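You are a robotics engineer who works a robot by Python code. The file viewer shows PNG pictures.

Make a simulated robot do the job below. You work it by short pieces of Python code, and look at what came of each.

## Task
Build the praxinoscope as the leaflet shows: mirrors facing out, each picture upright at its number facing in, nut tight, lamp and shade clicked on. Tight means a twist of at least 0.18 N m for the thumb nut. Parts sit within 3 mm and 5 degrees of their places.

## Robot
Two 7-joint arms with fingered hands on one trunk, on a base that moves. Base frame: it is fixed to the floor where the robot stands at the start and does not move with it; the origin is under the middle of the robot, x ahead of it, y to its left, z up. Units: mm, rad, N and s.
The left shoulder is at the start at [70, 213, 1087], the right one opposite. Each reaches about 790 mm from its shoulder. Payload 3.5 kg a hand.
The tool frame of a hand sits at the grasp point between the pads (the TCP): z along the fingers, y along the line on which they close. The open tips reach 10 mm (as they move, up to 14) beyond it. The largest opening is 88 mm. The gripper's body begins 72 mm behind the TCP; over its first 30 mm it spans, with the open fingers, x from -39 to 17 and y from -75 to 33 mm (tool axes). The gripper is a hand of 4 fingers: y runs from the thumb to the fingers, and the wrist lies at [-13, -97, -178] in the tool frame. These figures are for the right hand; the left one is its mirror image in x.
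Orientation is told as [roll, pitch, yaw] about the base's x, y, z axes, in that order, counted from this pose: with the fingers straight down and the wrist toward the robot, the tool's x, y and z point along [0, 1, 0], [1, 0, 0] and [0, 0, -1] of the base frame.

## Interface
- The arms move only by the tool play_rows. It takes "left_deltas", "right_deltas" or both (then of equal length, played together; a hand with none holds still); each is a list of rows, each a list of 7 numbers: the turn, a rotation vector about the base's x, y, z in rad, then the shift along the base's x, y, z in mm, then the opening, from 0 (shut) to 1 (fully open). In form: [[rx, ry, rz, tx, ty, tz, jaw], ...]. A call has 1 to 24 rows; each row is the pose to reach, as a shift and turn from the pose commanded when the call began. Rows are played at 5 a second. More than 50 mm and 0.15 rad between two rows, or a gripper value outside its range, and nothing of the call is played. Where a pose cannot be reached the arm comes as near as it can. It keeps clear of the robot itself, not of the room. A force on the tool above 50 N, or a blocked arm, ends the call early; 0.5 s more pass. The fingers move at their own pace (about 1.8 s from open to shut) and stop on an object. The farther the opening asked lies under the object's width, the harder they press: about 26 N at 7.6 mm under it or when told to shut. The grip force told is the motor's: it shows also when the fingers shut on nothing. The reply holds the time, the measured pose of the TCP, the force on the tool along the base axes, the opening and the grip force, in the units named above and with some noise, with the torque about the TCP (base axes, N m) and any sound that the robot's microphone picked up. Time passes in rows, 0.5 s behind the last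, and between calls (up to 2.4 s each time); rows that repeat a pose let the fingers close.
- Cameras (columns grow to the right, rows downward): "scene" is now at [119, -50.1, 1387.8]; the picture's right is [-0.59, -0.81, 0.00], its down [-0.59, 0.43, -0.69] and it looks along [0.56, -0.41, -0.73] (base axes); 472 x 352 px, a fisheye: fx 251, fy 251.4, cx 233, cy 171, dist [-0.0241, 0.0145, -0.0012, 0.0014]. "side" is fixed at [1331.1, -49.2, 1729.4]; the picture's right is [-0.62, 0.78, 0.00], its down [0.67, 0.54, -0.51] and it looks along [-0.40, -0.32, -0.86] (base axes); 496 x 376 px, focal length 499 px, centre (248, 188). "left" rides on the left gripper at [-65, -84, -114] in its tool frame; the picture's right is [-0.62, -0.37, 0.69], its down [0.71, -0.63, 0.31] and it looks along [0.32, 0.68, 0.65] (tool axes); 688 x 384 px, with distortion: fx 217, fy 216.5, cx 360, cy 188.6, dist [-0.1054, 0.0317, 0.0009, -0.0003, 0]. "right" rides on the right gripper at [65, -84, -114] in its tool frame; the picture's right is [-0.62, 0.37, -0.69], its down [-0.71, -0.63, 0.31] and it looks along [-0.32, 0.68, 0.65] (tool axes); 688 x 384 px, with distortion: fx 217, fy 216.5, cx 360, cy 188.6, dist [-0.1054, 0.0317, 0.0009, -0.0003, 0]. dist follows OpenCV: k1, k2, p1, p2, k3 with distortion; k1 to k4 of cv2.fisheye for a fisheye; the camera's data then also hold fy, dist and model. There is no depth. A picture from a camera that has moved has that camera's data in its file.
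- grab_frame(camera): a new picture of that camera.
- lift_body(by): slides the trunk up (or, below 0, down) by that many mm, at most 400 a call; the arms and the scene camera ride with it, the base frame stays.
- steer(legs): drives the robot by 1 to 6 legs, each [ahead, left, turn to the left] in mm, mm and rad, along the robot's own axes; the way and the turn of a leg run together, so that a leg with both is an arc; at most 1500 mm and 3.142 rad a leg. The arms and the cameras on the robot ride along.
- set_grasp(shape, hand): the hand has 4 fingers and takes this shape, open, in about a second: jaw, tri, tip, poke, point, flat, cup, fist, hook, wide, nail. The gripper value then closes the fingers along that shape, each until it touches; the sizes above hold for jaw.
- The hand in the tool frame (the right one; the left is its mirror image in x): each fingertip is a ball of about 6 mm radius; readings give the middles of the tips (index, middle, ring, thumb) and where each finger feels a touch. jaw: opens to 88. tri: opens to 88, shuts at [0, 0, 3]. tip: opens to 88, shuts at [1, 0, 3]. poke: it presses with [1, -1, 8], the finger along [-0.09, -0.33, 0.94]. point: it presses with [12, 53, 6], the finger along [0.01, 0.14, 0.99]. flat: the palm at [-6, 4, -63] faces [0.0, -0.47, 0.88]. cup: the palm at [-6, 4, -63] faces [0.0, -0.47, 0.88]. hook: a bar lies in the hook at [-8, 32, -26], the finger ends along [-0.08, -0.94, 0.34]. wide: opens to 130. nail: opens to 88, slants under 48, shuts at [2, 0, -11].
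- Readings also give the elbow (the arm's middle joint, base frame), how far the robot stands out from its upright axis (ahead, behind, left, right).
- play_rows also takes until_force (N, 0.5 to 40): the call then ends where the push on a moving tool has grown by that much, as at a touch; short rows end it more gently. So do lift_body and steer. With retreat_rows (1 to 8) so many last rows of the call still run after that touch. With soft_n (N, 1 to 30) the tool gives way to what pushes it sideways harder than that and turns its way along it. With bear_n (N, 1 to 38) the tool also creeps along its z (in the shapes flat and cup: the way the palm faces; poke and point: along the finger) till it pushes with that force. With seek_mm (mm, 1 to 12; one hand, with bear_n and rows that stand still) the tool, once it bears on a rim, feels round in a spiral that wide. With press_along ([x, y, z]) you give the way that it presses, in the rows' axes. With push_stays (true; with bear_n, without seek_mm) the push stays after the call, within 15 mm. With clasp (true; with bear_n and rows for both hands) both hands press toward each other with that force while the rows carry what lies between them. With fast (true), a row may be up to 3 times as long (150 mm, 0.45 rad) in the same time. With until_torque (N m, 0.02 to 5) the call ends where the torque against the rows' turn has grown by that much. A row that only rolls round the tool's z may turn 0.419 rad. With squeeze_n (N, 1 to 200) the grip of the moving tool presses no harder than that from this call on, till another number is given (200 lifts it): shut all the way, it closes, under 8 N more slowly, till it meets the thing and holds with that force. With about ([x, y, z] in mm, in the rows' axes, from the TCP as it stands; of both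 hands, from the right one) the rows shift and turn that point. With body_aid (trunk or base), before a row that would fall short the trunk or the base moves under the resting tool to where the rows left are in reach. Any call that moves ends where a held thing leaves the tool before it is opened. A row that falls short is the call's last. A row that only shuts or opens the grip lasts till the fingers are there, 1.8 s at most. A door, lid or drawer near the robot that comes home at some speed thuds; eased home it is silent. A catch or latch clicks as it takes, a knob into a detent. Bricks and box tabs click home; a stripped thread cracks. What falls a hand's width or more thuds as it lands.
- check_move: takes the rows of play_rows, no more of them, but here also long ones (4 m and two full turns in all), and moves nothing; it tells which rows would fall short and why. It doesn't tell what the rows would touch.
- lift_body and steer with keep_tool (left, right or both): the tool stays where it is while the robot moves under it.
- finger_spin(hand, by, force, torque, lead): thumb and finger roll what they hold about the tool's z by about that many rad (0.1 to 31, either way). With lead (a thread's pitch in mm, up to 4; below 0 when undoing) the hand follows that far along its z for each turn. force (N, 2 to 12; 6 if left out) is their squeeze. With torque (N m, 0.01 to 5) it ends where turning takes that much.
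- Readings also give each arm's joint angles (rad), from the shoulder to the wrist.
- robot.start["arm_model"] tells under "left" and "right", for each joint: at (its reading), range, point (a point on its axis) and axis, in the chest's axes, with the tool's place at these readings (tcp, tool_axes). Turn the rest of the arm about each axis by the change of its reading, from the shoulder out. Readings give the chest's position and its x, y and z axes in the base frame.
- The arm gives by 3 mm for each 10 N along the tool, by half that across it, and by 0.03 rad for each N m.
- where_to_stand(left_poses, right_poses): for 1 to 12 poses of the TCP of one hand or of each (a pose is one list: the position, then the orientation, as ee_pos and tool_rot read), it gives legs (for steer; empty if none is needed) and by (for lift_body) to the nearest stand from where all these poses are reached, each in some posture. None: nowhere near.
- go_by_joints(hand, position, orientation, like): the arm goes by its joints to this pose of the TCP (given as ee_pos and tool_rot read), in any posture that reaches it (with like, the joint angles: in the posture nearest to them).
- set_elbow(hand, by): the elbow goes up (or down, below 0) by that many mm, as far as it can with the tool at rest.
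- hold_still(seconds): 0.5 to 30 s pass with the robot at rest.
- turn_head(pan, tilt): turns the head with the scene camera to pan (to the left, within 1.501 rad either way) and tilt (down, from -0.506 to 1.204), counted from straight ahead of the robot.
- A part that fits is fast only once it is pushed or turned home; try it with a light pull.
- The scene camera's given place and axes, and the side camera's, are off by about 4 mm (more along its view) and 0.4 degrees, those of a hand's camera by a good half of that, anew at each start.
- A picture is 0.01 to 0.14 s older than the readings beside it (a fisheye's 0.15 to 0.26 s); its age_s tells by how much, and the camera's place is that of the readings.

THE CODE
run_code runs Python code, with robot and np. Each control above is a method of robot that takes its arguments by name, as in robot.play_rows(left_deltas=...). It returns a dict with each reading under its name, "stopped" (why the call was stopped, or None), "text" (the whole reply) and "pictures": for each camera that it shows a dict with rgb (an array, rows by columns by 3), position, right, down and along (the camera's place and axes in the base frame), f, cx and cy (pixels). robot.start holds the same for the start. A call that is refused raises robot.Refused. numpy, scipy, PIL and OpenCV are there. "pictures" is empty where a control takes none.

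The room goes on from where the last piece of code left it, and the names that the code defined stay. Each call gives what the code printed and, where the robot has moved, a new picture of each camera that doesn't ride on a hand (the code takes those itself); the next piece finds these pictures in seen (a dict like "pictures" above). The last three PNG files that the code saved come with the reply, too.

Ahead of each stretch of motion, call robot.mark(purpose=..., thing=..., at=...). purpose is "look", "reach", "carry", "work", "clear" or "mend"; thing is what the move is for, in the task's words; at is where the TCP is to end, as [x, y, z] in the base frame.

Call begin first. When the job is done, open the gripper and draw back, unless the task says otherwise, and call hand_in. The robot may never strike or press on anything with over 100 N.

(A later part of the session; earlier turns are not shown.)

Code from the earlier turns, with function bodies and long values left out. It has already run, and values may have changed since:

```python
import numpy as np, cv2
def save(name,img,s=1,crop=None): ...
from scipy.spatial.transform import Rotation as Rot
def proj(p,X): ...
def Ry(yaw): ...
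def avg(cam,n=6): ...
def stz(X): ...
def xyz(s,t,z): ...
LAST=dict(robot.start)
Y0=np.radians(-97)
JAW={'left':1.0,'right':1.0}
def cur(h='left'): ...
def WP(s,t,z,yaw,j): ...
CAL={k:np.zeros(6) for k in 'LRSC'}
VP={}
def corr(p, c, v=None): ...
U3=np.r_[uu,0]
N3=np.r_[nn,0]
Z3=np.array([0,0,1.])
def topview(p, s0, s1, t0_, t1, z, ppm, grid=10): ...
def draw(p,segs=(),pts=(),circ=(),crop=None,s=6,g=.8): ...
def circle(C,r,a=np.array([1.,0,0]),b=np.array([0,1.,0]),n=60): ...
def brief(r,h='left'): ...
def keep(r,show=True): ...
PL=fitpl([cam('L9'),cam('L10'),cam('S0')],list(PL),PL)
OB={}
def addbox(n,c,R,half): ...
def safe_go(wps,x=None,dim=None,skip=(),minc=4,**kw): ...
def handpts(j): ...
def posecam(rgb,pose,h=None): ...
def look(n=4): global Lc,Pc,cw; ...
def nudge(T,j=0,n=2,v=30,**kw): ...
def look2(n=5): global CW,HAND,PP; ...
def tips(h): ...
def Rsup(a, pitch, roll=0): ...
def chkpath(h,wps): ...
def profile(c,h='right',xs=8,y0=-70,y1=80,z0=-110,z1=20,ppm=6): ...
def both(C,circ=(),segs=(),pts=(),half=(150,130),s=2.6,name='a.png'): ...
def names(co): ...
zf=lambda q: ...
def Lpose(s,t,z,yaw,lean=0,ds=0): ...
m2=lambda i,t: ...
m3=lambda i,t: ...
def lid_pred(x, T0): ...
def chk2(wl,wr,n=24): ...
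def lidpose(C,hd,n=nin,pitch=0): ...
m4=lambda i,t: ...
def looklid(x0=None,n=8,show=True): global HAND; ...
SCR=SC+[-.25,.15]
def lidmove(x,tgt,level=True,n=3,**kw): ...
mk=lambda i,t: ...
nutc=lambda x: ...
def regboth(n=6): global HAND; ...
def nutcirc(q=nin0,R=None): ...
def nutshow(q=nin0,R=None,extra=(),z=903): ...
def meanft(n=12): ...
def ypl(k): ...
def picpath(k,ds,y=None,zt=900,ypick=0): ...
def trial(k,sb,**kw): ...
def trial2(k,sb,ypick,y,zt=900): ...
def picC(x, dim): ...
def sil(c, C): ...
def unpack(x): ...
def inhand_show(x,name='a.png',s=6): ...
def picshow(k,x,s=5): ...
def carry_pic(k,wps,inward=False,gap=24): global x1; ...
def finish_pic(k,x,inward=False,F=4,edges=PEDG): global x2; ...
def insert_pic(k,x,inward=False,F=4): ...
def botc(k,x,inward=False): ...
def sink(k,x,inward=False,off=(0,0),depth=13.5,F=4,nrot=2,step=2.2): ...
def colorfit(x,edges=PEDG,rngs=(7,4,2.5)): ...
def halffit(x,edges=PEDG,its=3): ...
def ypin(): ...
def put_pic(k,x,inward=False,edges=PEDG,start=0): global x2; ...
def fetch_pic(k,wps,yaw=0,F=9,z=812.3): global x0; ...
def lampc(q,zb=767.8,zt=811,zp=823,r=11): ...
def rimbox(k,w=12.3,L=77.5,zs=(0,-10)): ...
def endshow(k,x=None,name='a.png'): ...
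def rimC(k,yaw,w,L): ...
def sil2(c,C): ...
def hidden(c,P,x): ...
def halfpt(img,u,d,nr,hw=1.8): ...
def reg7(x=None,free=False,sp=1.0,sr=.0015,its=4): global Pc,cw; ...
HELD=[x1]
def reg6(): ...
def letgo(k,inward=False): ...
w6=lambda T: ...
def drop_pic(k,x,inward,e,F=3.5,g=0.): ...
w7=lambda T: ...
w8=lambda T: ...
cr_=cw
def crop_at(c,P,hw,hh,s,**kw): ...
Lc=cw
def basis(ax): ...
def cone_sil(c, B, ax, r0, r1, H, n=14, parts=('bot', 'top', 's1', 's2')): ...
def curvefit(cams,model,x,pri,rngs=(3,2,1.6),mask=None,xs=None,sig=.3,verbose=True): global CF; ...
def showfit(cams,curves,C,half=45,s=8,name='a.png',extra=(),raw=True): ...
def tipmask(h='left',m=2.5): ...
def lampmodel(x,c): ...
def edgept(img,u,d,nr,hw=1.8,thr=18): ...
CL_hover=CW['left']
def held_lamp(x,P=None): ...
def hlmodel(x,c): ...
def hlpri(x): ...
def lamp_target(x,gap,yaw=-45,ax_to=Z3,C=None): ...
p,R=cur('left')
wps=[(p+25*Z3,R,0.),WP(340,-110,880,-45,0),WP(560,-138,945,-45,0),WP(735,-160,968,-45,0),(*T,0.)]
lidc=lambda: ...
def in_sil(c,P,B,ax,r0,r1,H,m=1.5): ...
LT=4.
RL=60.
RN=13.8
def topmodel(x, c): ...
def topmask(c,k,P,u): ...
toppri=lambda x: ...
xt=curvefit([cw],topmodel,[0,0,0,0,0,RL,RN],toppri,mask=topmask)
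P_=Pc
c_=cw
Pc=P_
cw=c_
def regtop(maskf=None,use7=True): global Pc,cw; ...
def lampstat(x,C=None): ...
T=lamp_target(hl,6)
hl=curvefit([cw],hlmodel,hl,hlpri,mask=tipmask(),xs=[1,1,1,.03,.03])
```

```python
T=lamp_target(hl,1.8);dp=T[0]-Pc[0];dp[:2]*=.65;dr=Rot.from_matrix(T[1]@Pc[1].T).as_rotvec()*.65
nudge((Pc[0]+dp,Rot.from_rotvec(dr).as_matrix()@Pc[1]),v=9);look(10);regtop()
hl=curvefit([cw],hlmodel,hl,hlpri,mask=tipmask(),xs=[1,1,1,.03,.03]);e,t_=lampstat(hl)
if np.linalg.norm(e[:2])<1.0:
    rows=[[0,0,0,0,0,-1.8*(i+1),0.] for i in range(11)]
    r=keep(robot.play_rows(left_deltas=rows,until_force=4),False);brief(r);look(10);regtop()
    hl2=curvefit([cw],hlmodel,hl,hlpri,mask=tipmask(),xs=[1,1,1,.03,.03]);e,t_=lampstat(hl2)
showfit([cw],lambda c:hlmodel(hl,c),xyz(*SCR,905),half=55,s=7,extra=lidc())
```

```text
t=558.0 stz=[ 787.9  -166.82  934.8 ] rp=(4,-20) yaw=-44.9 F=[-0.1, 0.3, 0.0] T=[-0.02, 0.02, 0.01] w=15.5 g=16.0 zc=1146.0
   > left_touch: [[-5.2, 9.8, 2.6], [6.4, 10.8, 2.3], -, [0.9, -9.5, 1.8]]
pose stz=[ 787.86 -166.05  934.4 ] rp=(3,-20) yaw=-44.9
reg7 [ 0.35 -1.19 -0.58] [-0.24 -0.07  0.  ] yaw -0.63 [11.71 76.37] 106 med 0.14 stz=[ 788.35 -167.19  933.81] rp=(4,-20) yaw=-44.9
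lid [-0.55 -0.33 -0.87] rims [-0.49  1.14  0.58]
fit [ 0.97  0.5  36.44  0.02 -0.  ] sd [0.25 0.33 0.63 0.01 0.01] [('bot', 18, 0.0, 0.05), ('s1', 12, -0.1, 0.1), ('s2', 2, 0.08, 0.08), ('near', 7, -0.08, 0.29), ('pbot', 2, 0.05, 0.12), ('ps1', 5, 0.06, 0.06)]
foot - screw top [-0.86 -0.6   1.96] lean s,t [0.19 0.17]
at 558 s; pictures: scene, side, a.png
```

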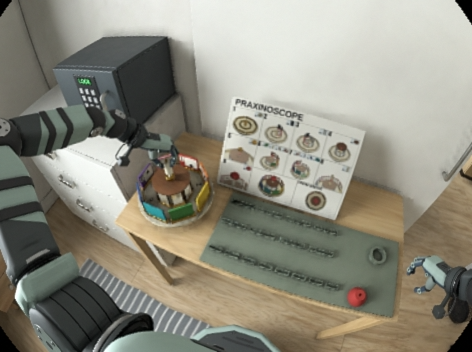

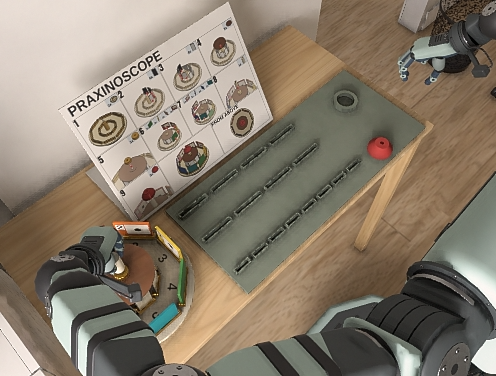

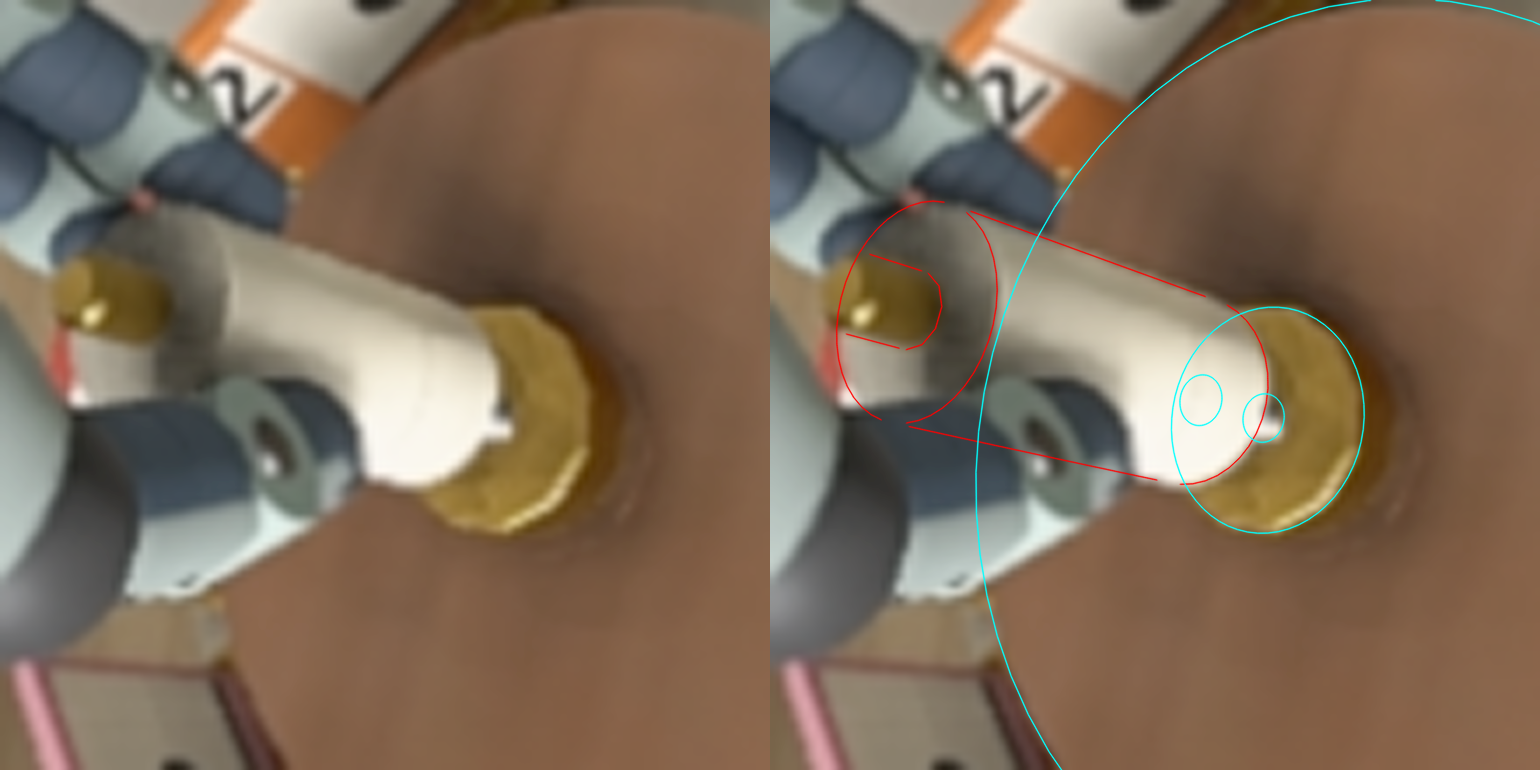

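```python
d=-.75*(e[0]*U3+e[1]*N3)
rows=[[0,0,0,float(d[0]),float(d[1]),-z,0.] for z in(.3,1.2,2.4,3.8,5.4,7.2,9,10.8,12.6,14.4,16.2,18)]
r=keep(robot.play_rows(left_deltas=rows,until_force=4),False);brief(r);print([k for k in r if 'sound' in k or 'heard' in k]);look(10);regtop()
hl2=curvefit([cw],hlmodel,hl,hlpri,mask=tipmask(),xs=[1,1,1,.03,.03]);e,t_=lampstat(hl2)
showfit([cw],lambda c:hlmodel(hl2,c),xyz(*SCR,905),half=55,s=7,extra=lidc())
```

```text
STOPPED: stopped in row 11 (left hand): the force on the tool changed by as much as was asked; the commanded pose now lies on the row's line, as far along as the tool got
t=560.7 stz=[ 789.24 -167.06  923.8 ] rp=(3,-22) yaw=-44.9 F=[1.1, -0.1, -0.1] T=[-0.01, -0.01, 0.02] w=15.9 g=16.4 zc=1146.0
   > left_touch: [[-4.6, 10.2, 2.9], [6.1, 11.8, 3.0], -, [0.1, -10.1, 1.9]]
   > heard: snap
   > stopped in row 11 (left hand): the force on the tool changed by as much as was asked; the commanded pose now lies on the row's line, as far along as the tool got
['heard']
pose stz=[ 789.81 -166.25  923.38] rp=(3,-22) yaw=-44.9
reg7 [-0.08 -0.43 -0.91] [-0.05  0.05 -0.01] yaw -0.45 [11.68 76.38] 106 med 0.09 stz=[ 789.79 -166.68  922.48] rp=(3,-22) yaw=-44.9
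lid [ 0.28 -1.21  0.13] rims [0.02 0.44 0.91]
fit [ 0.42  0.2  36.58  0.03 -0.01] sd [0.26 0.33 0.63 0.01 0.  ] [('bot', 18, -0.02, 0.08), ('s1', 11, -0.08, 0.08), ('s2', 2, 0.0, 0.04), ('near', 8, 0.0, 0.08), ('pbot', 1, 0.31, 0.31), ('ps1', 4, -0.02, 0.15)]
foot - screw top [ 0.15  0.57 -9.92] lean s,t [-0.07 -0.44]
at 561 s; pictures: scene, side, a.png
```

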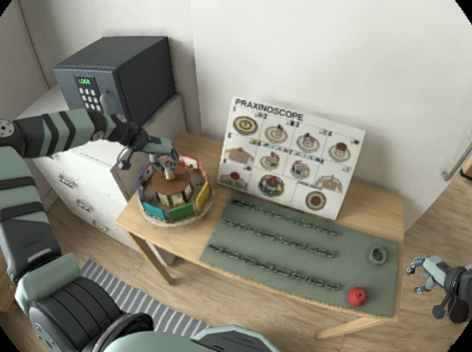

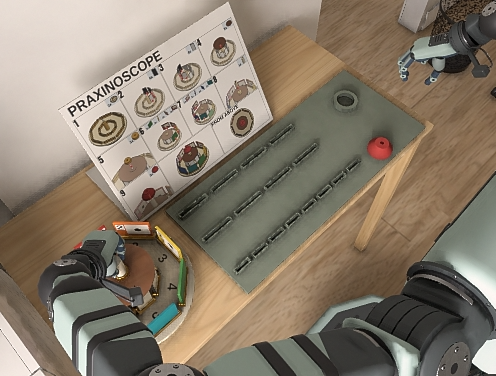

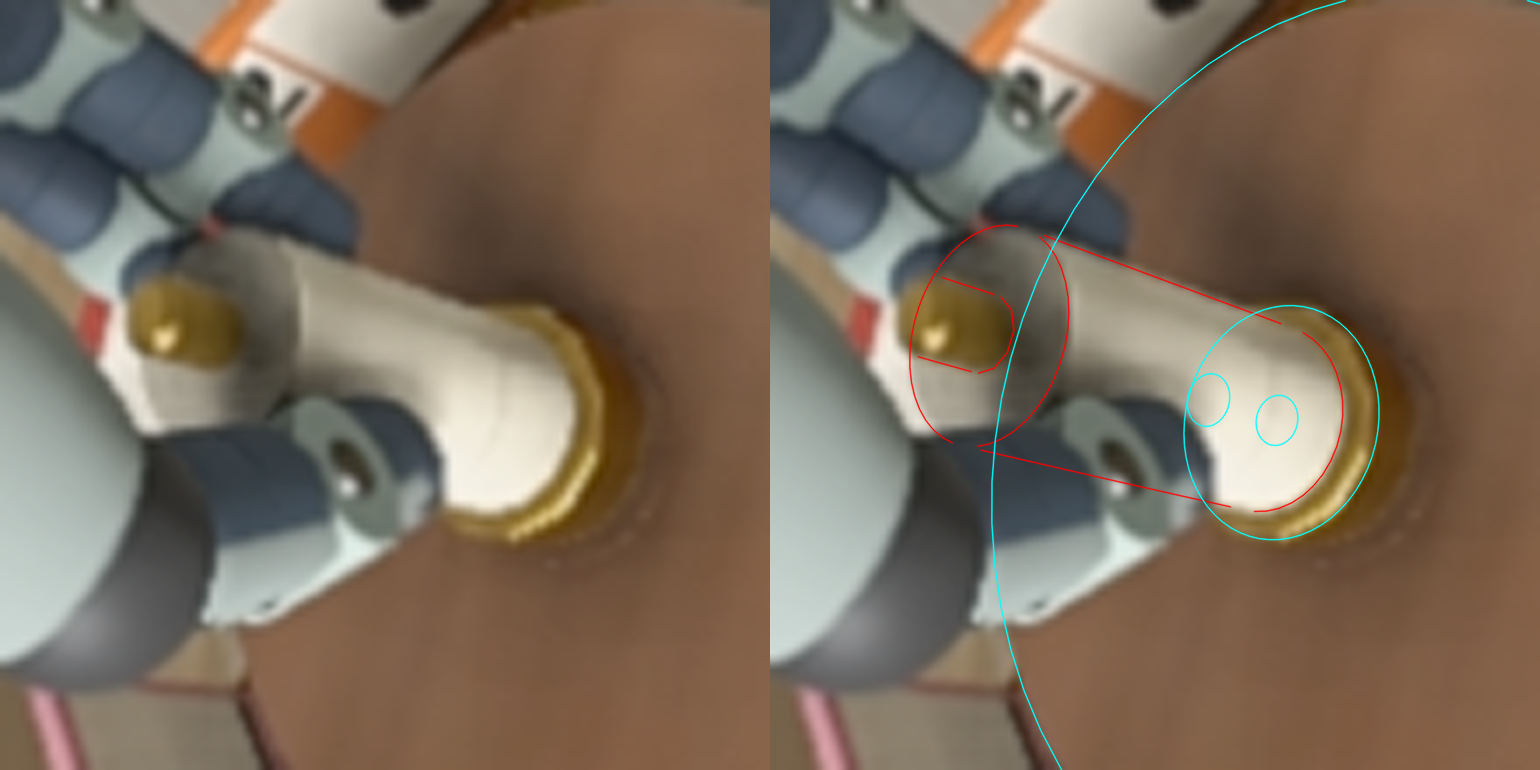

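```python
robot.mark(purpose='work',thing='lamp',at=list(map(float,cur('left')[0])))
rows=[[0,0,0,0,0,-.6*(i+1),0.] for i in range(10)]
r=keep(robot.play_rows(left_deltas=rows,until_force=7),False);brief(r);look(6);regtop(use7=False)
hl2=curvefit([cw],hlmodel,hl2,hlpri,mask=tipmask(),xs=[1,1,1,.03,.03]);e,t_=lampstat(hl2)
```

```text
STOPPED: stopped in row 9 (left hand): the force on the tool changed by as much as was asked; the commanded pose now lies on the row's line, as far along as the tool got
t=562.9 stz=[ 788.94 -167.1   923.3 ] rp=(5,-24) yaw=-44.9 F=[1.5, 1.1, 2.4] T=[0.01, 0.01, 0.02] w=16.3 g=15.9 zc=1146.0
   > left_touch: [[-5.2, 9.1, 3.4], [5.8, 11.0, 3.6], -, [-0.9, -10.7, 1.9]]
   > stopped in row 9 (left hand): the force on the tool changed by as much as was asked; the commanded pose now lies on the row's line, as far along as the tool got
pose stz=[ 789.2  -166.4   922.99] rp=(6,-24) yaw=-44.9
fit [ 0.63 -0.05 36.3   0.03 -0.01] sd [0.25 0.33 0.62 0.01 0.01] [('bot', 18, 0.02, 0.08), ('s1', 13, -0.09, 0.09), ('s2', 2, 0.03, 0.03), ('near', 7, 0.08, 0.19), ('pbot', 1, 0.17, 0.17), ('ps1', 4, -0.02, 0.12)]
foot - screw top [ 0.02  1.06 -9.65] lean s,t [-0.18 -0.47]
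at 563 s; pictures: scene, side
```

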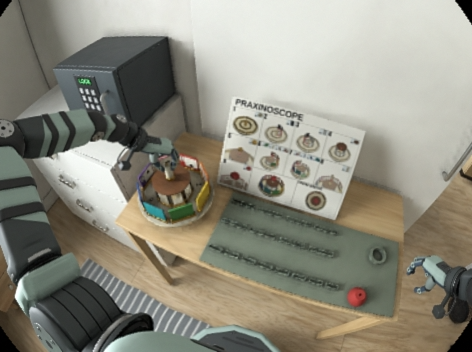

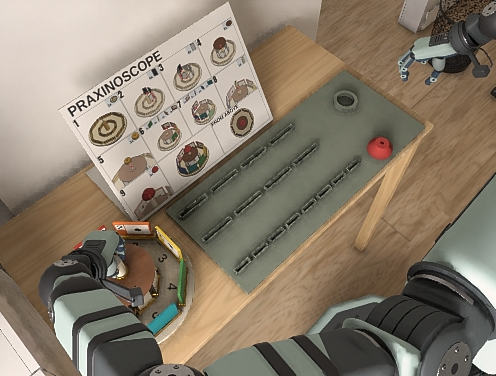

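```python
rows=[[0,0,0,0,0,.35*(i+1),0.] for i in range(7)]+[[0,0,0,0,0,2.45,0.]]*2
r=keep(robot.play_rows(left_deltas=rows,until_force=4),False);brief(r);look(6);regtop(use7=False)
hl2=curvefit([cw],hlmodel,hl2,hlpri,mask=tipmask(),xs=[1,1,1,.03,.03]);e,t_=lampstat(hl2)
```

```text
t=564.9 stz=[ 789.09 -166.68  924.1 ] rp=(-4,-21) yaw=-44.8 F=[-2.0, -0.3, -3.4] T=[0.0, 0.0, 0.05] w=15.4 g=15.5 zc=1145.9
   > left_touch: [[-5.5, 10.3, 3.1], [6.1, 10.9, 3.4], -, [0.7, -10.1, 1.8]]
pose stz=[ 789.12 -165.94  923.17] rp=(-3,-21) yaw=-44.8
fit [ 0.9   0.28 36.6   0.02 -0.  ] sd [0.26 0.33 0.63 0.01 0.  ] [('bot', 18, -0.0, 0.15), ('s1', 12, -0.09, 0.09), ('s2', 2, -0.02, 0.04), ('near', 8, 0.01, 0.15), ('pbot', 1, 0.01, 0.01), ('ps1', 5, 0.08, 0.08)]
foot - screw top [ 0.04  1.3  -9.35] lean s,t [ 0.22 -0.13]
at 565 s; pictures: scene, side
```

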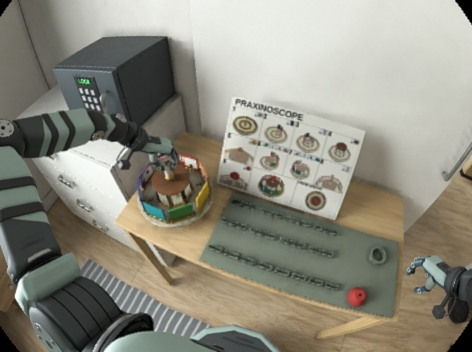

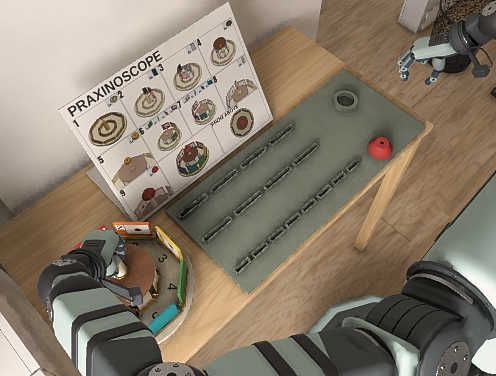

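```python
robot.mark(purpose='clear',thing='lamp',at=list(map(float,cur()[0]+[0,0,44])))
rows=[[0,0,0,0,0,-1.,0.],[0,0,0,0,0,-1.,.42]]+[[0,0,0,0,0,float(z),.42] for z in(6,20,35,44)]
r=keep(robot.play_rows(left_deltas=rows),False);JAW['left']=.42;brief(r)
look(10);PP['left']=Pc;hl=np.array([0,0,80.,0,0]);regtop()
xp=curvefit([cw],lampmodel,[*SCR,886.5,11,46,3.9,8],lambda x:[(x[0]-SCR[0])/.4,(x[1]-SCR[1])/.4,(x[3]-11)/.05,(x[4]-46)/.2,(x[5]-3.9)/.05,(x[6]-8)/.5],mask=tipmask())
showfit([cw],lambda c:lampmodel(xp,c),xyz(*SCR,910),half=48,s=8,name='a.png')
addbox('lamp',xyz(*SCR,xp[2]+23),np.eye(3),np.array([11,11,23.]));addbox('lpin',xyz(*SCR,xp[2]+50),np.eye(3),np.array([4,4,4.]))
SH=(162,-37)
def shmodel(x,c):return cone_sil(c,xyz(x[0],x[1],x[2]),Z3,x[3],x[4],x[5],n=20,parts=('bot','top','s1','s2','near'))
print(proj(CL_hover,xyz(*SH,780)))
save('b.png',np.hstack([crop_at(CL_hover,xyz(*SH,780),45,45,8),crop_at(cr_,xyz(*SH,780),45,45,8)]))
```

```text
t=567.5 stz=[ 788.49 -166.65  967.8 ] rp=(-4,-21) yaw=-44.8 F=[-0.5, 1.1, -0.8] T=[-0.01, 0.0, -0.01] w=36.9 g=0.1 zc=1145.9
pose stz=[ 788.65 -166.09  967.66] rp=(-4,-21) yaw=-44.8
reg7 [ 0.65 -0.48 -1.08] [-0.07 -0.3   0.01] yaw -0.7 [11.82 76.36] 110 med 0.15 stz=[ 789.36 -166.48  966.58] rp=(-4,-21) yaw=-44.8
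lid [-1.01 -0.87 -0.11] rims [-0.71  0.39  1.08]
fit [ 789.17 -167.15  885.97   11.02   46.04    3.9     8.  ] sd [0.08 0.33 0.56 0.04 0.19 0.05 0.5 ] [('bot', 14, -0.06, 0.11), ('top', 14, 0.05, 0.16), ('s1', 14, -0.27, 0.27), ('s2', 14, 0.07, 0.07), ('near', 13, 0.43, 0.51), ('pbot', 6, -0.02, 0.09), ('ps1', 6, 0.11, 0.15), ('ps2', 6, 0.26, 0.26)]
[494.17 100.69]
at 567 s; pictures: scene, side, a.png, b.png
```

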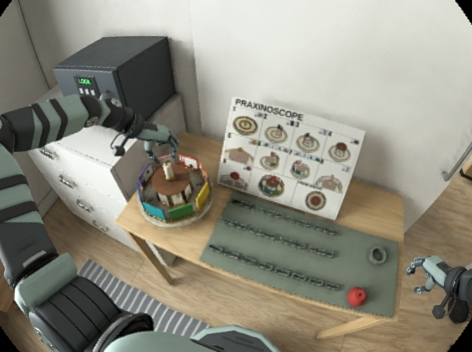

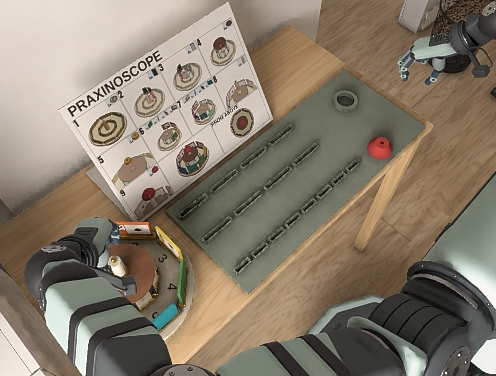

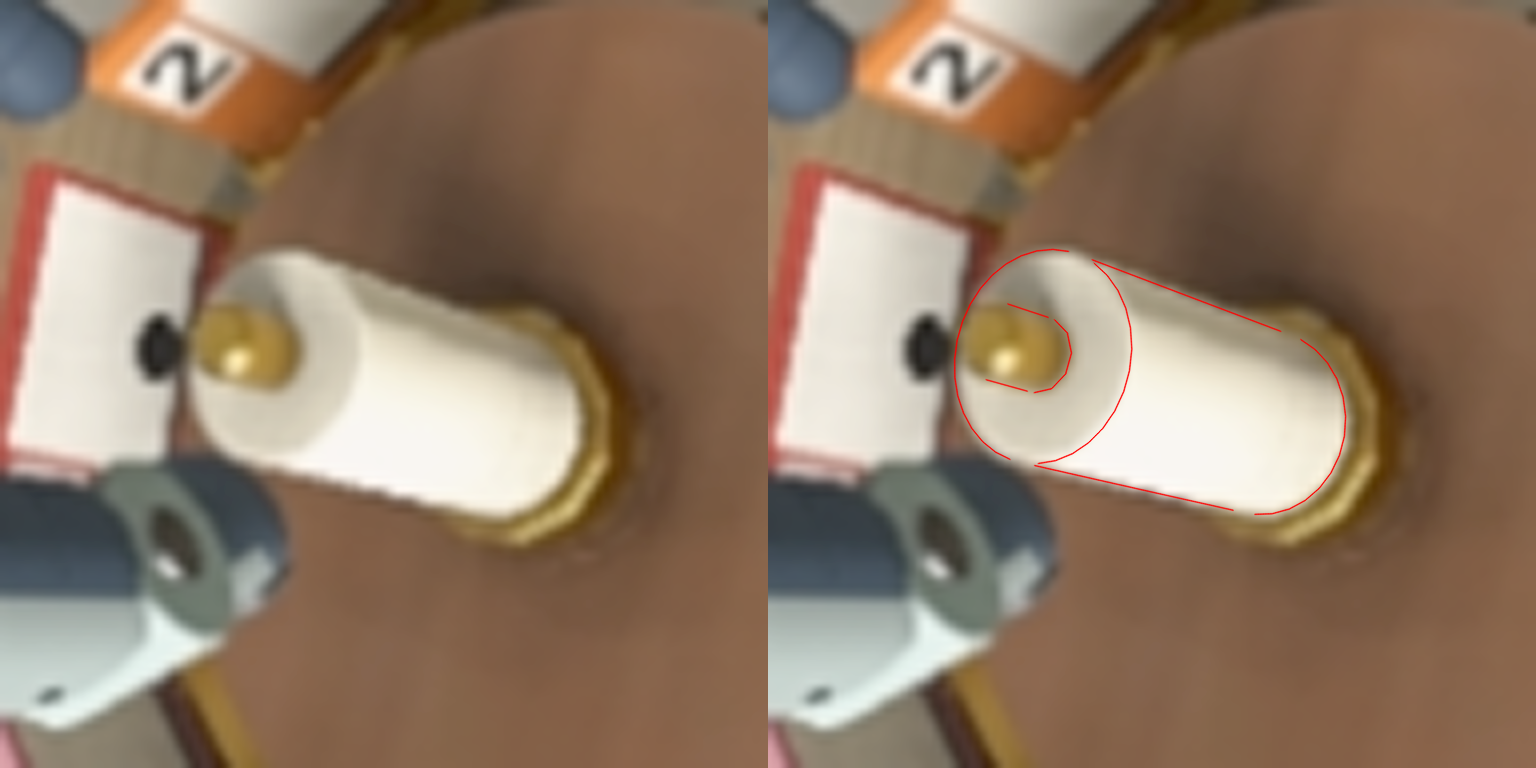

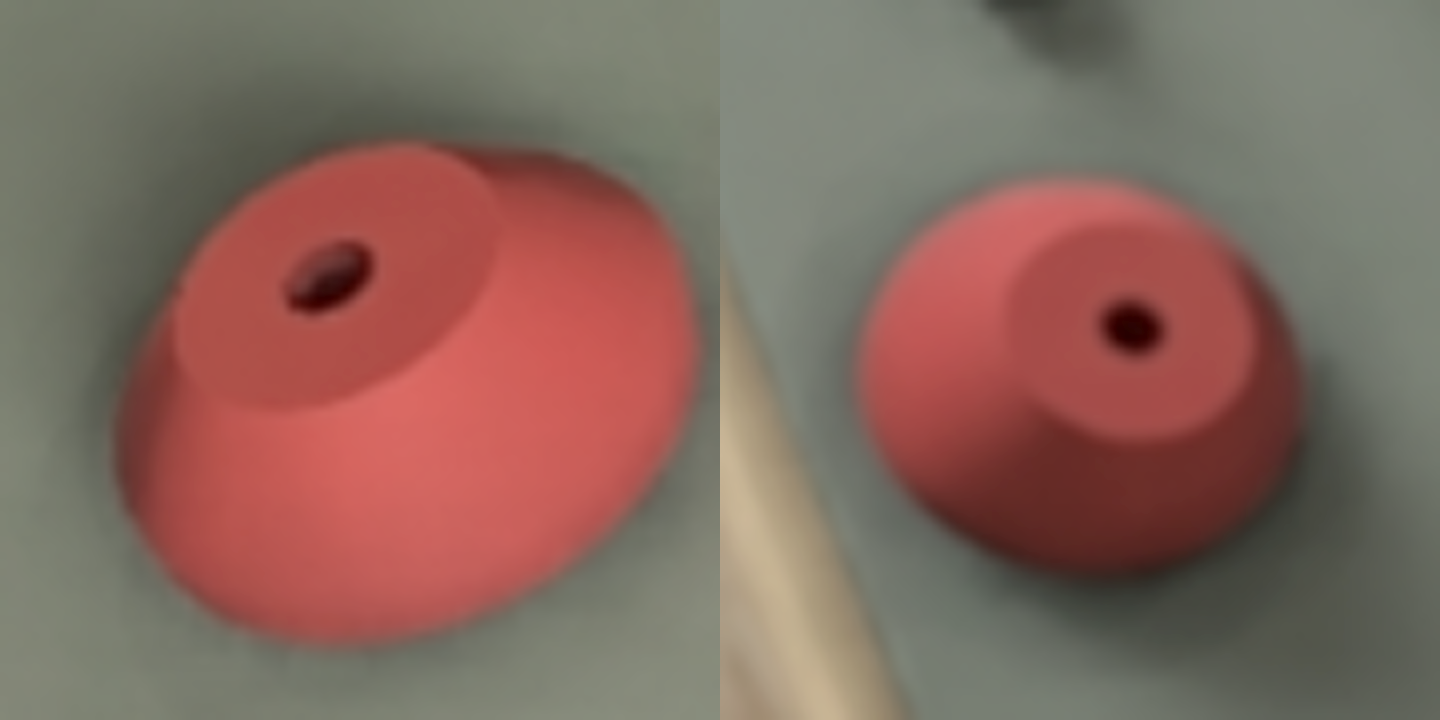

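```python
def shmodel(x,c):
    B=xyz(x[0],x[1],x[2]);m=cone_sil(c,B,Z3,x[3],x[4],x[5],n=20,parts=('bot','s1','s2'));m['top']=circle(B+x[5]*Z3,x[4],U3,N3,36);m['hole']=circle(B+x[5]*Z3,x[6],U3,N3,14);return m
x_=[162,-37,767.8,28,15,26,4]
xsL=curvefit([CL_hover],shmodel,x_,lambda x:[(x[2]-767.8)/.5],rngs=(4,3,2,1.6))
xsR=curvefit([cr_],shmodel,x_,lambda x:[(x[2]-767.8)/.5,(x[5]-xsL[5])/2],rngs=(4,3,2,1.6))
showfit([CL_hover],lambda c:shmodel(xsL,c),xyz(*SH,780),half=45,s=8,name='a.png')
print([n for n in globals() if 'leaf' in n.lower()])
c,Rb,h=OB['leaf']
def leafview(cam,u0,u1,v0,v1,s=5):
    uu,vv=np.meshgrid(np.arange(u0,u1,1/s),np.arange(v0,v1,1/s));P=c+uu[...,None]*Rb[:,0]+vv[...,None]*Rb[:,1]
    q=proj(cam,P.reshape(-1,3)).reshape(*uu.shape,2).astype(np.float32);return cv2.remap(cam['rgb'],q[...,0],q[...,1],cv2.INTER_CUBIC)
S=corr(avg('side',10),CAL['S'],VP['S0']);Cs=corr(avg('scene',10),CAL['C'])
save('b.png',np.vstack([leafview(S,-215,215,30,155,3.6),leafview(Cs,-215,215,30,155,3.6),leafview(cw,-215,215,30,155,3.6)]))
```

```text
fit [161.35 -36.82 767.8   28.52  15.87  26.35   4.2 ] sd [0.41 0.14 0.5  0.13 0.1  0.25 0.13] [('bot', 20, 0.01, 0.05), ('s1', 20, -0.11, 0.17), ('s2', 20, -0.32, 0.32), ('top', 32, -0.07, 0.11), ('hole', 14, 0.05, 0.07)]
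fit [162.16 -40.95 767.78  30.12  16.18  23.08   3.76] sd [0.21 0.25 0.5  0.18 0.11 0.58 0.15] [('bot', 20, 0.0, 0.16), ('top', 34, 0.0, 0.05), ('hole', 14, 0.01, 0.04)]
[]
at 567 s; pictures: a.png, b.png
```

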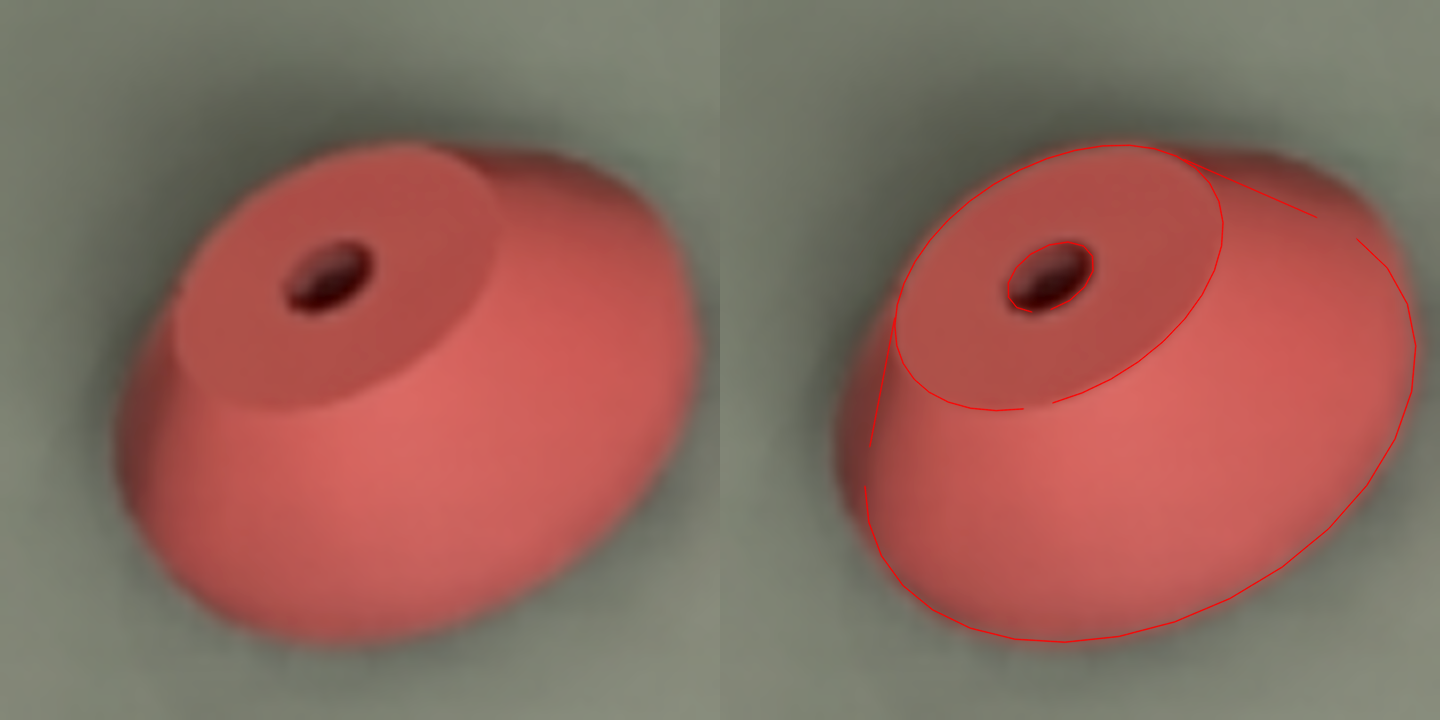

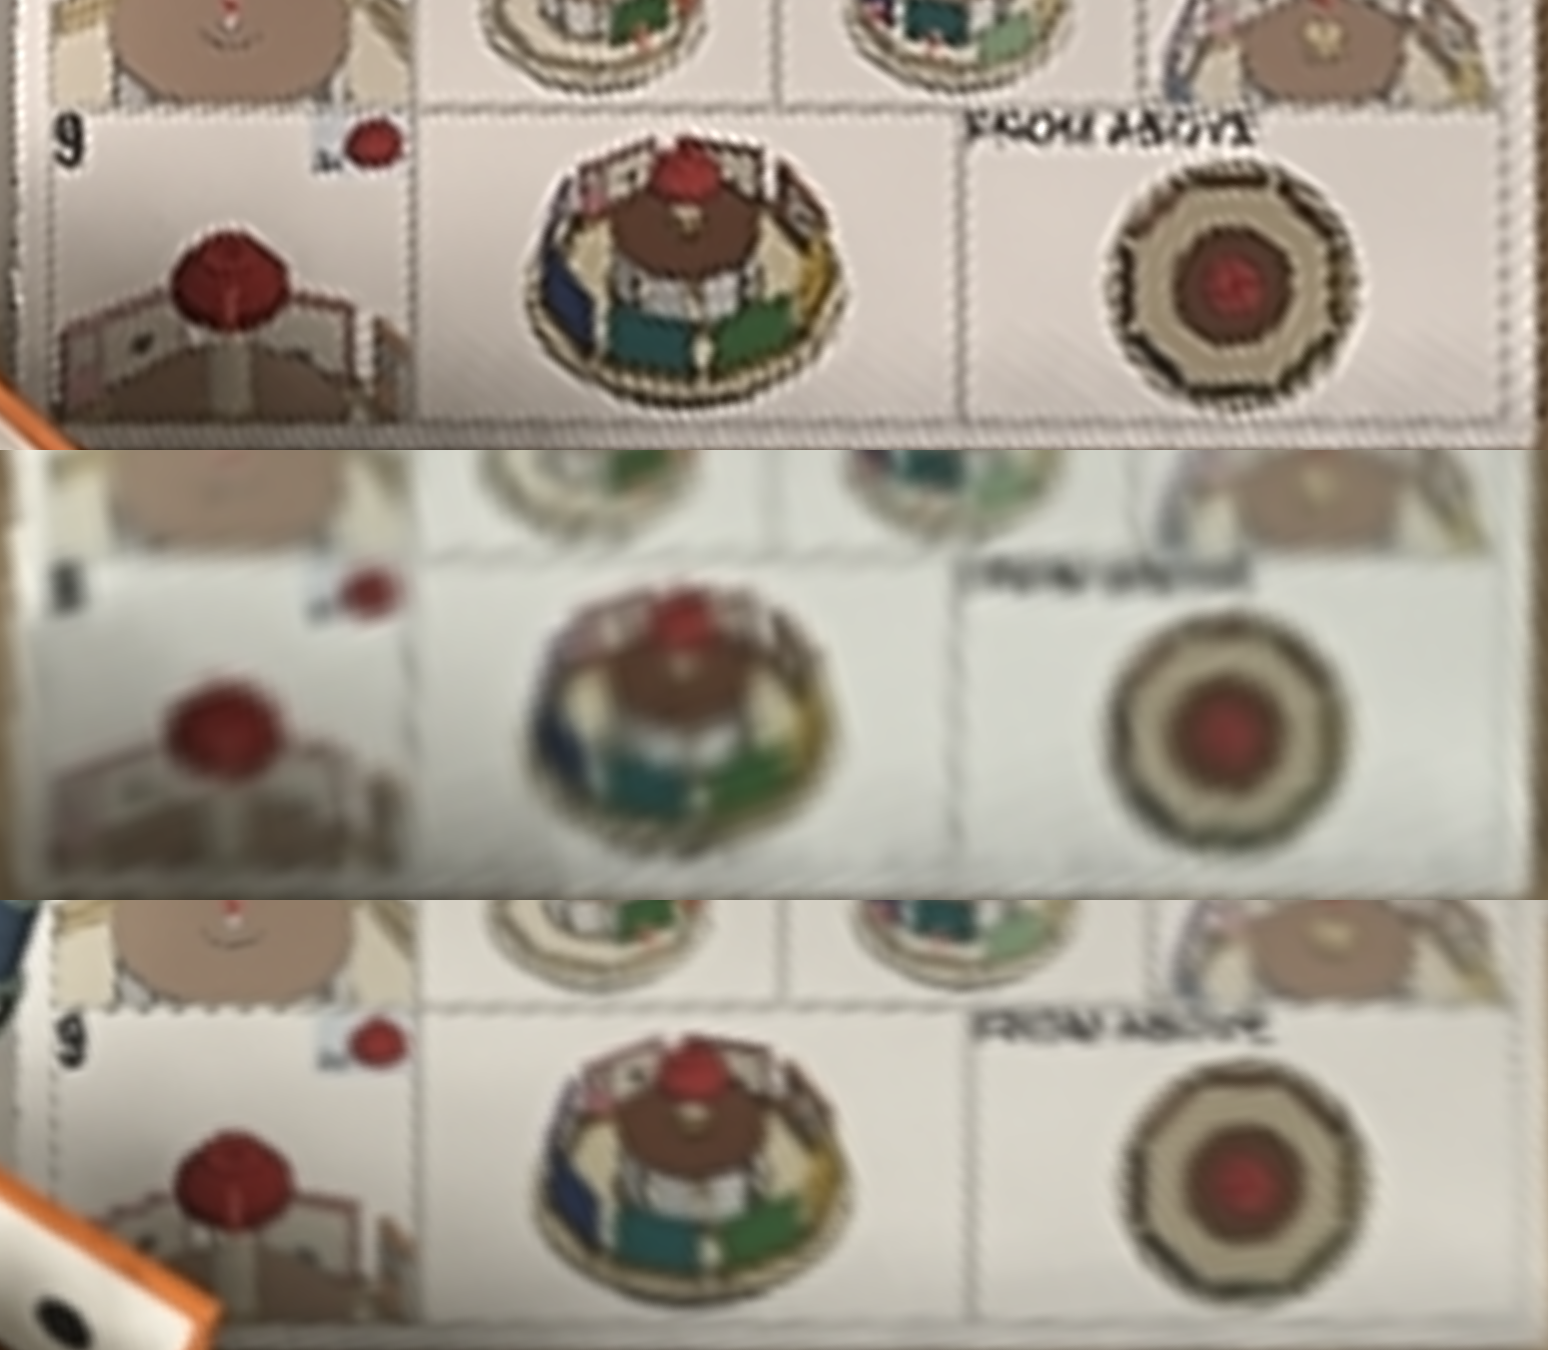

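```python
def shade_curves(c,B,ax,R0,h0,R1,H,rh,parts=None):
    m={'k'+k:v for k,v in cone_sil(c,B,ax,R0,R0,h0,n=20,parts=('bot','s1','s2')).items()};m['ks1']=m['ks1'][::5];m['ks2']=m['ks2'][::5]
    o=c['position']-B;h=o@ax;d=o-h*ax;D=np.linalg.norm(d);e1=d/D;e2=np.cross(ax,e1);l0=np.arccos(min(1,R0/D))
    cs=(R0+(R1-R0)*(h-h0)/(H-h0))/D;l1=np.arccos(np.clip(cs,-1,1))
    for nm,sg in(('a1',1),('a2',-1)):
        a=sg*np.linspace(l0+.08,l1-.05,9);m[nm]=B+h0*ax+R0*(np.cos(a)[:,None]*e1+np.sin(a)[:,None]*e2)
    if cs>-.97:m.update({'c'+k:v for k,v in cone_sil(c,B+h0*ax,ax,R0,R1,H-h0,n=8,parts=('s1','s2')).items()})
    m['top']=circle(B+H*ax,R1,e1,e2,36);m['hole']=circle(B+H*ax,rh,e1,e2,14);return m
def shmodel(x,c):
    m=shade_curves(c,xyz(x[0],x[1],x[2]),Z3,*x[3:8])
    if c is cr_:m.pop('cs1',0);m.pop('cs2',0)
    return m
x_=[162,-37,767.8,30,7,16,26,4.2]
xsL=curvefit([CL_hover],shmodel,x_,lambda x:[(x[2]-767.8)/.5],rngs=(4,3,2,1.6))
xsR=curvefit([cr_],shmodel,np.r_[162,-40.5,xsL[2:]],lambda x:[(x[2]-767.8)/.5,(x[6]-xsL[6])/2],rngs=(4,3,2,1.6))
showfit([CL_hover,cr_],lambda c:shmodel(xsL if c is CL_hover else xsR,c),xyz(*SH,780),half=45,s=8,name='a.png',raw=False)
```

```text
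fit [160.93 -37.13 767.8   28.91   8.38  15.98  25.84   4.27] sd [0.44 0.14 0.5  0.16 0.5  0.1  0.3  0.13] [('kbot', 20, 0.0, 0.02), ('ks1', 4, -0.02, 0.02), ('ks2', 4, -0.05, 0.05), ('a1', 9, -0.04, 0.04), ('a2', 9, 0.05, 0.05), ('cs1', 8, 0.05, 0.08), ('cs2', 8, -0.05, 0.05), ('top', 32, -0.01, 0.05), ('hole', 14, 0.02, 0.07)]
fit [161.39 -39.78 767.8   28.81   8.84  15.99  26.07   3.71] sd [0.24 0.31 0.5  0.22 1.16 0.12 0.77 0.15] [('kbot', 20, 0.01, 0.08), ('ks1', 4, 0.05, 0.05), ('ks2', 4, 0.09, 0.09), ('a1', 9, 0.1, 0.1), ('a2', 9, 0.09, 0.09), ('top', 34, -0.03, 0.08), ('hole', 14, 0.01, 0.02)]
at 567 s; pictures: a.png
```

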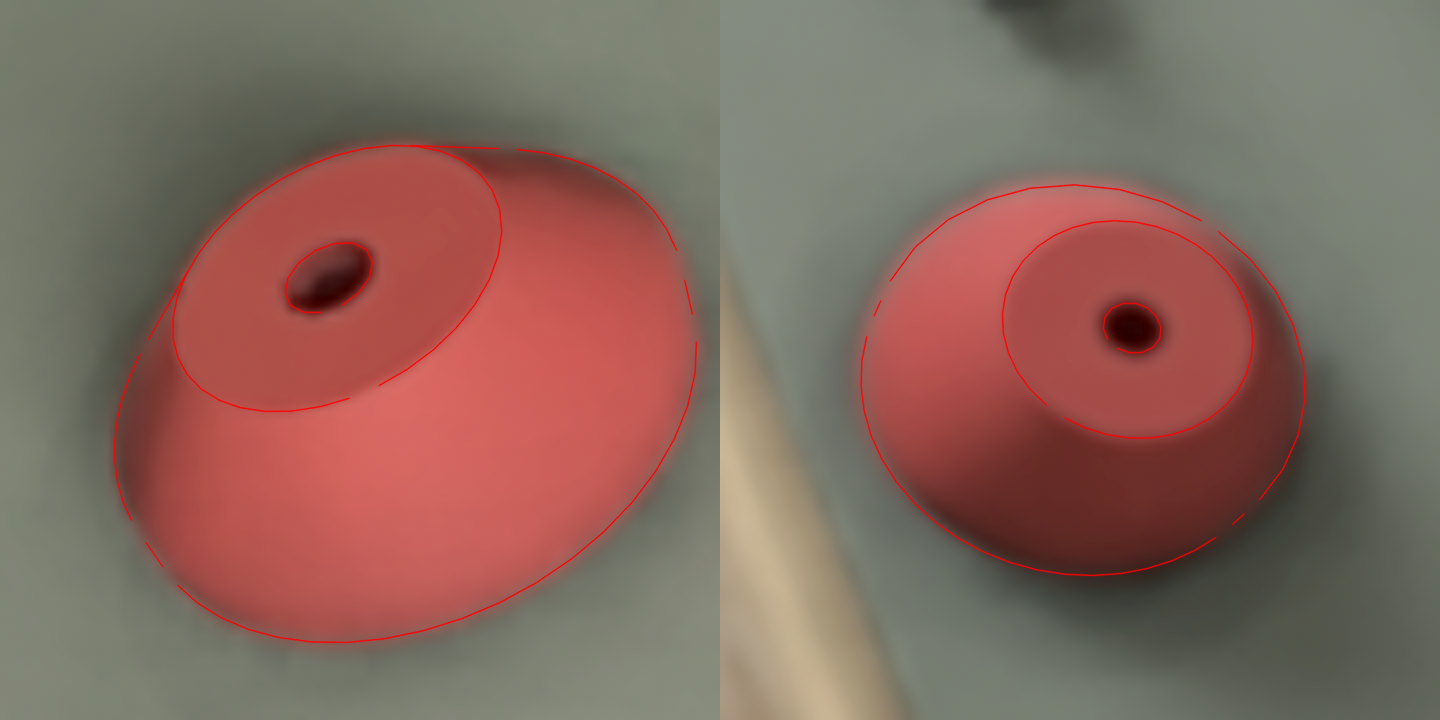

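```python
SH=(161.1,-37.8)
for yw in(-45,-55,-65,-75):
    wps=[WP(720,-155,972,-46,.5),WP(450,-95,915,(yw-45)/2,.7),WP(210,-45,850,yw,.8),WP(*SH,815,yw,.8),WP(*SH,775,yw,.8)]
    print(yw,chkpath('left',wps)[1][:300].split('\n')[0])
print(LAST['left_fingertips'],LAST['right_fingertips'],[stz(t).round() for t in tips('right')])
save('a.png',topview(S,*[100,260,-110,20],768) if False else np.hstack([draw(cr_,[(xyz(s,t,768),xyz(s+40,t,768)) for s in(130,170) for t in(0,-10,-20)]+[(xyz(s,0,768),xyz(s,-60,768)) for s in(200,210,220)],crop=(160,100,280,230),s=7)]))
```

```text
-45 every row is in reach
-55 every row is in reach
-65 every row is in reach
-75 every row is in reach
[[-7.2, 24.0, 2.8], [6.8, 24.0, 2.9], [21.9, -5.5, -47.4], [0.9, -24.7, 1.6]] [[7.8, 22.6, 2.8], [-7.5, 22.9, 2.9], [-20.9, -6.1, -47.1], [0.3, -23.7, 3.6]] [array([ 87., -72., 926.]), array([ 74., -78., 926.]), array([ 49., -58., 976.]), array([ 61., -33., 925.])]
at 567 s; pictures: scene, side, a.png
```

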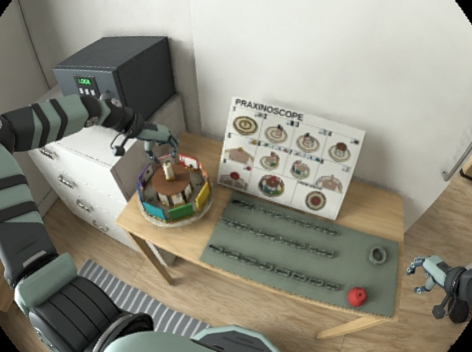

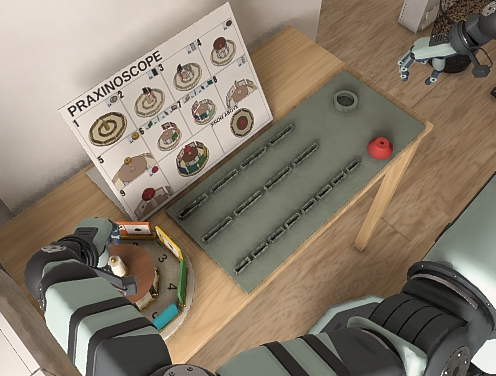

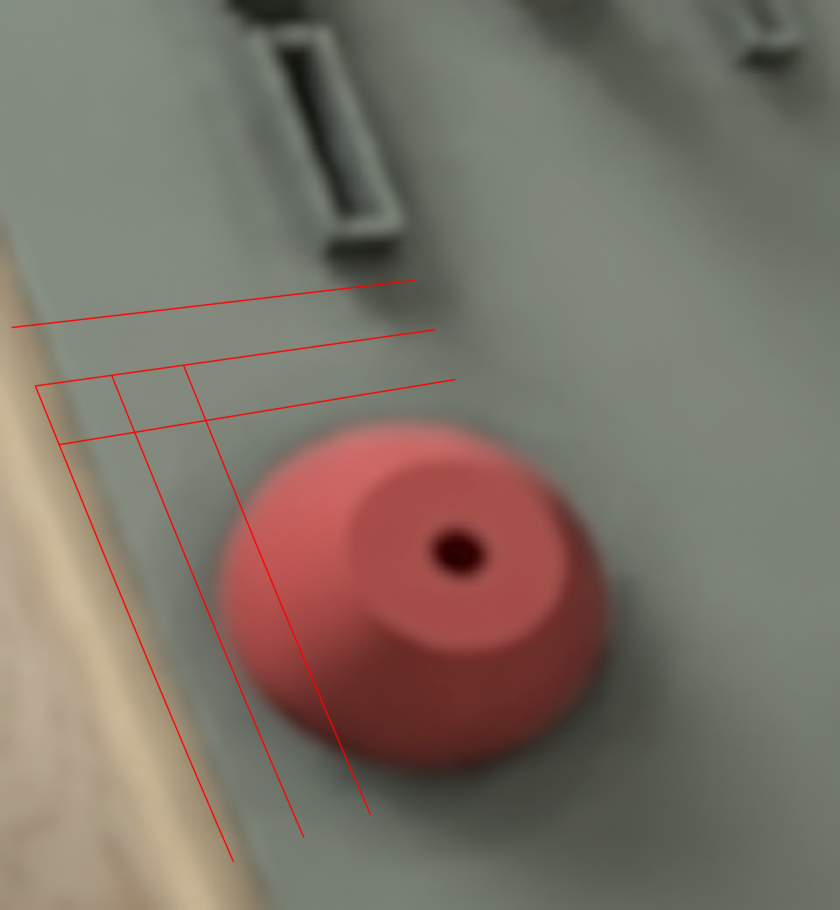

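```python
YS=-60
wps=[WP(720,-155,972,-46,.5),WP(450,-95,915,-52,.7),WP(215,-46,845,YS,.8),WP(*SH,808,YS,.8)]
robot.mark(purpose='reach',thing='shade',at=list(map(float,xyz(*SH,776))))
safe_go(wps,skip=('shade',))
look2(8);HAND='left';Pc=PP['left'];cw=CW['left'];Lc=cw;print(LAST['left_fingertips'])
SD=np.array([29,8.3,16,26,4.2])
def shmodel(x,c):return shade_curves(c,xyz(x[0],x[1],x[2]),Z3,*x[3:8])
xs_=curvefit([cw],shmodel,np.r_[SH,767.8,SD],lambda x:np.r_[(x[2]-767.8)/.8,(x[3:]-SD)/[.2,.5,.15,.3,.2]],rngs=(4,3,2,1.6),mask=tipmask())
showfit([cw,CW['right']],lambda c:shmodel(xs_,c),xyz(*SH,795),half=75,s=5.2,raw=False)
```

```text
clearance [('lpin', 23.9), ('lamp', 27.6), ('screw', 64.0), ('nut', 75.9)]
t=571.6 stz=[159.44 -38.15 808.7 ] rp=(6,-2) yaw=-60.0 F=[-0.2, -0.1, 0.3] T=[-0.01, 0.0, -0.02] w=68.7 g=0.1 zc=1146.9
pose stz=[160.27 -37.58 809.03] rp=(5,-2) yaw=-59.9
pose stz=[ 70.25 -52.99 929.3 ] rp=(1,-2) yaw=24.8
[[-8.1, 40.5, 2.4], [7.4, 41.3, 3.1], [21.9, -5.5, -47.4], [-0.2, -41.2, 2.2]]
fit [160.43 -37.88 767.31  28.95   8.29  15.95  25.84   4.22] sd [0.17 0.39 0.58 0.14 0.33 0.08 0.21 0.1 ] [('kbot', 18, 0.02, 0.04), ('ks1', 4, -0.06, 0.06), ('a1', 9, -0.0, 0.03), ('a2', 2, 0.04, 0.04), ('cs1', 8, 0.09, 0.09), ('cs2', 8, 0.05, 0.05), ('top', 34, 0.01, 0.05), ('hole', 14, 0.01, 0.03)]
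at 572 s; pictures: scene, side, a.png
```

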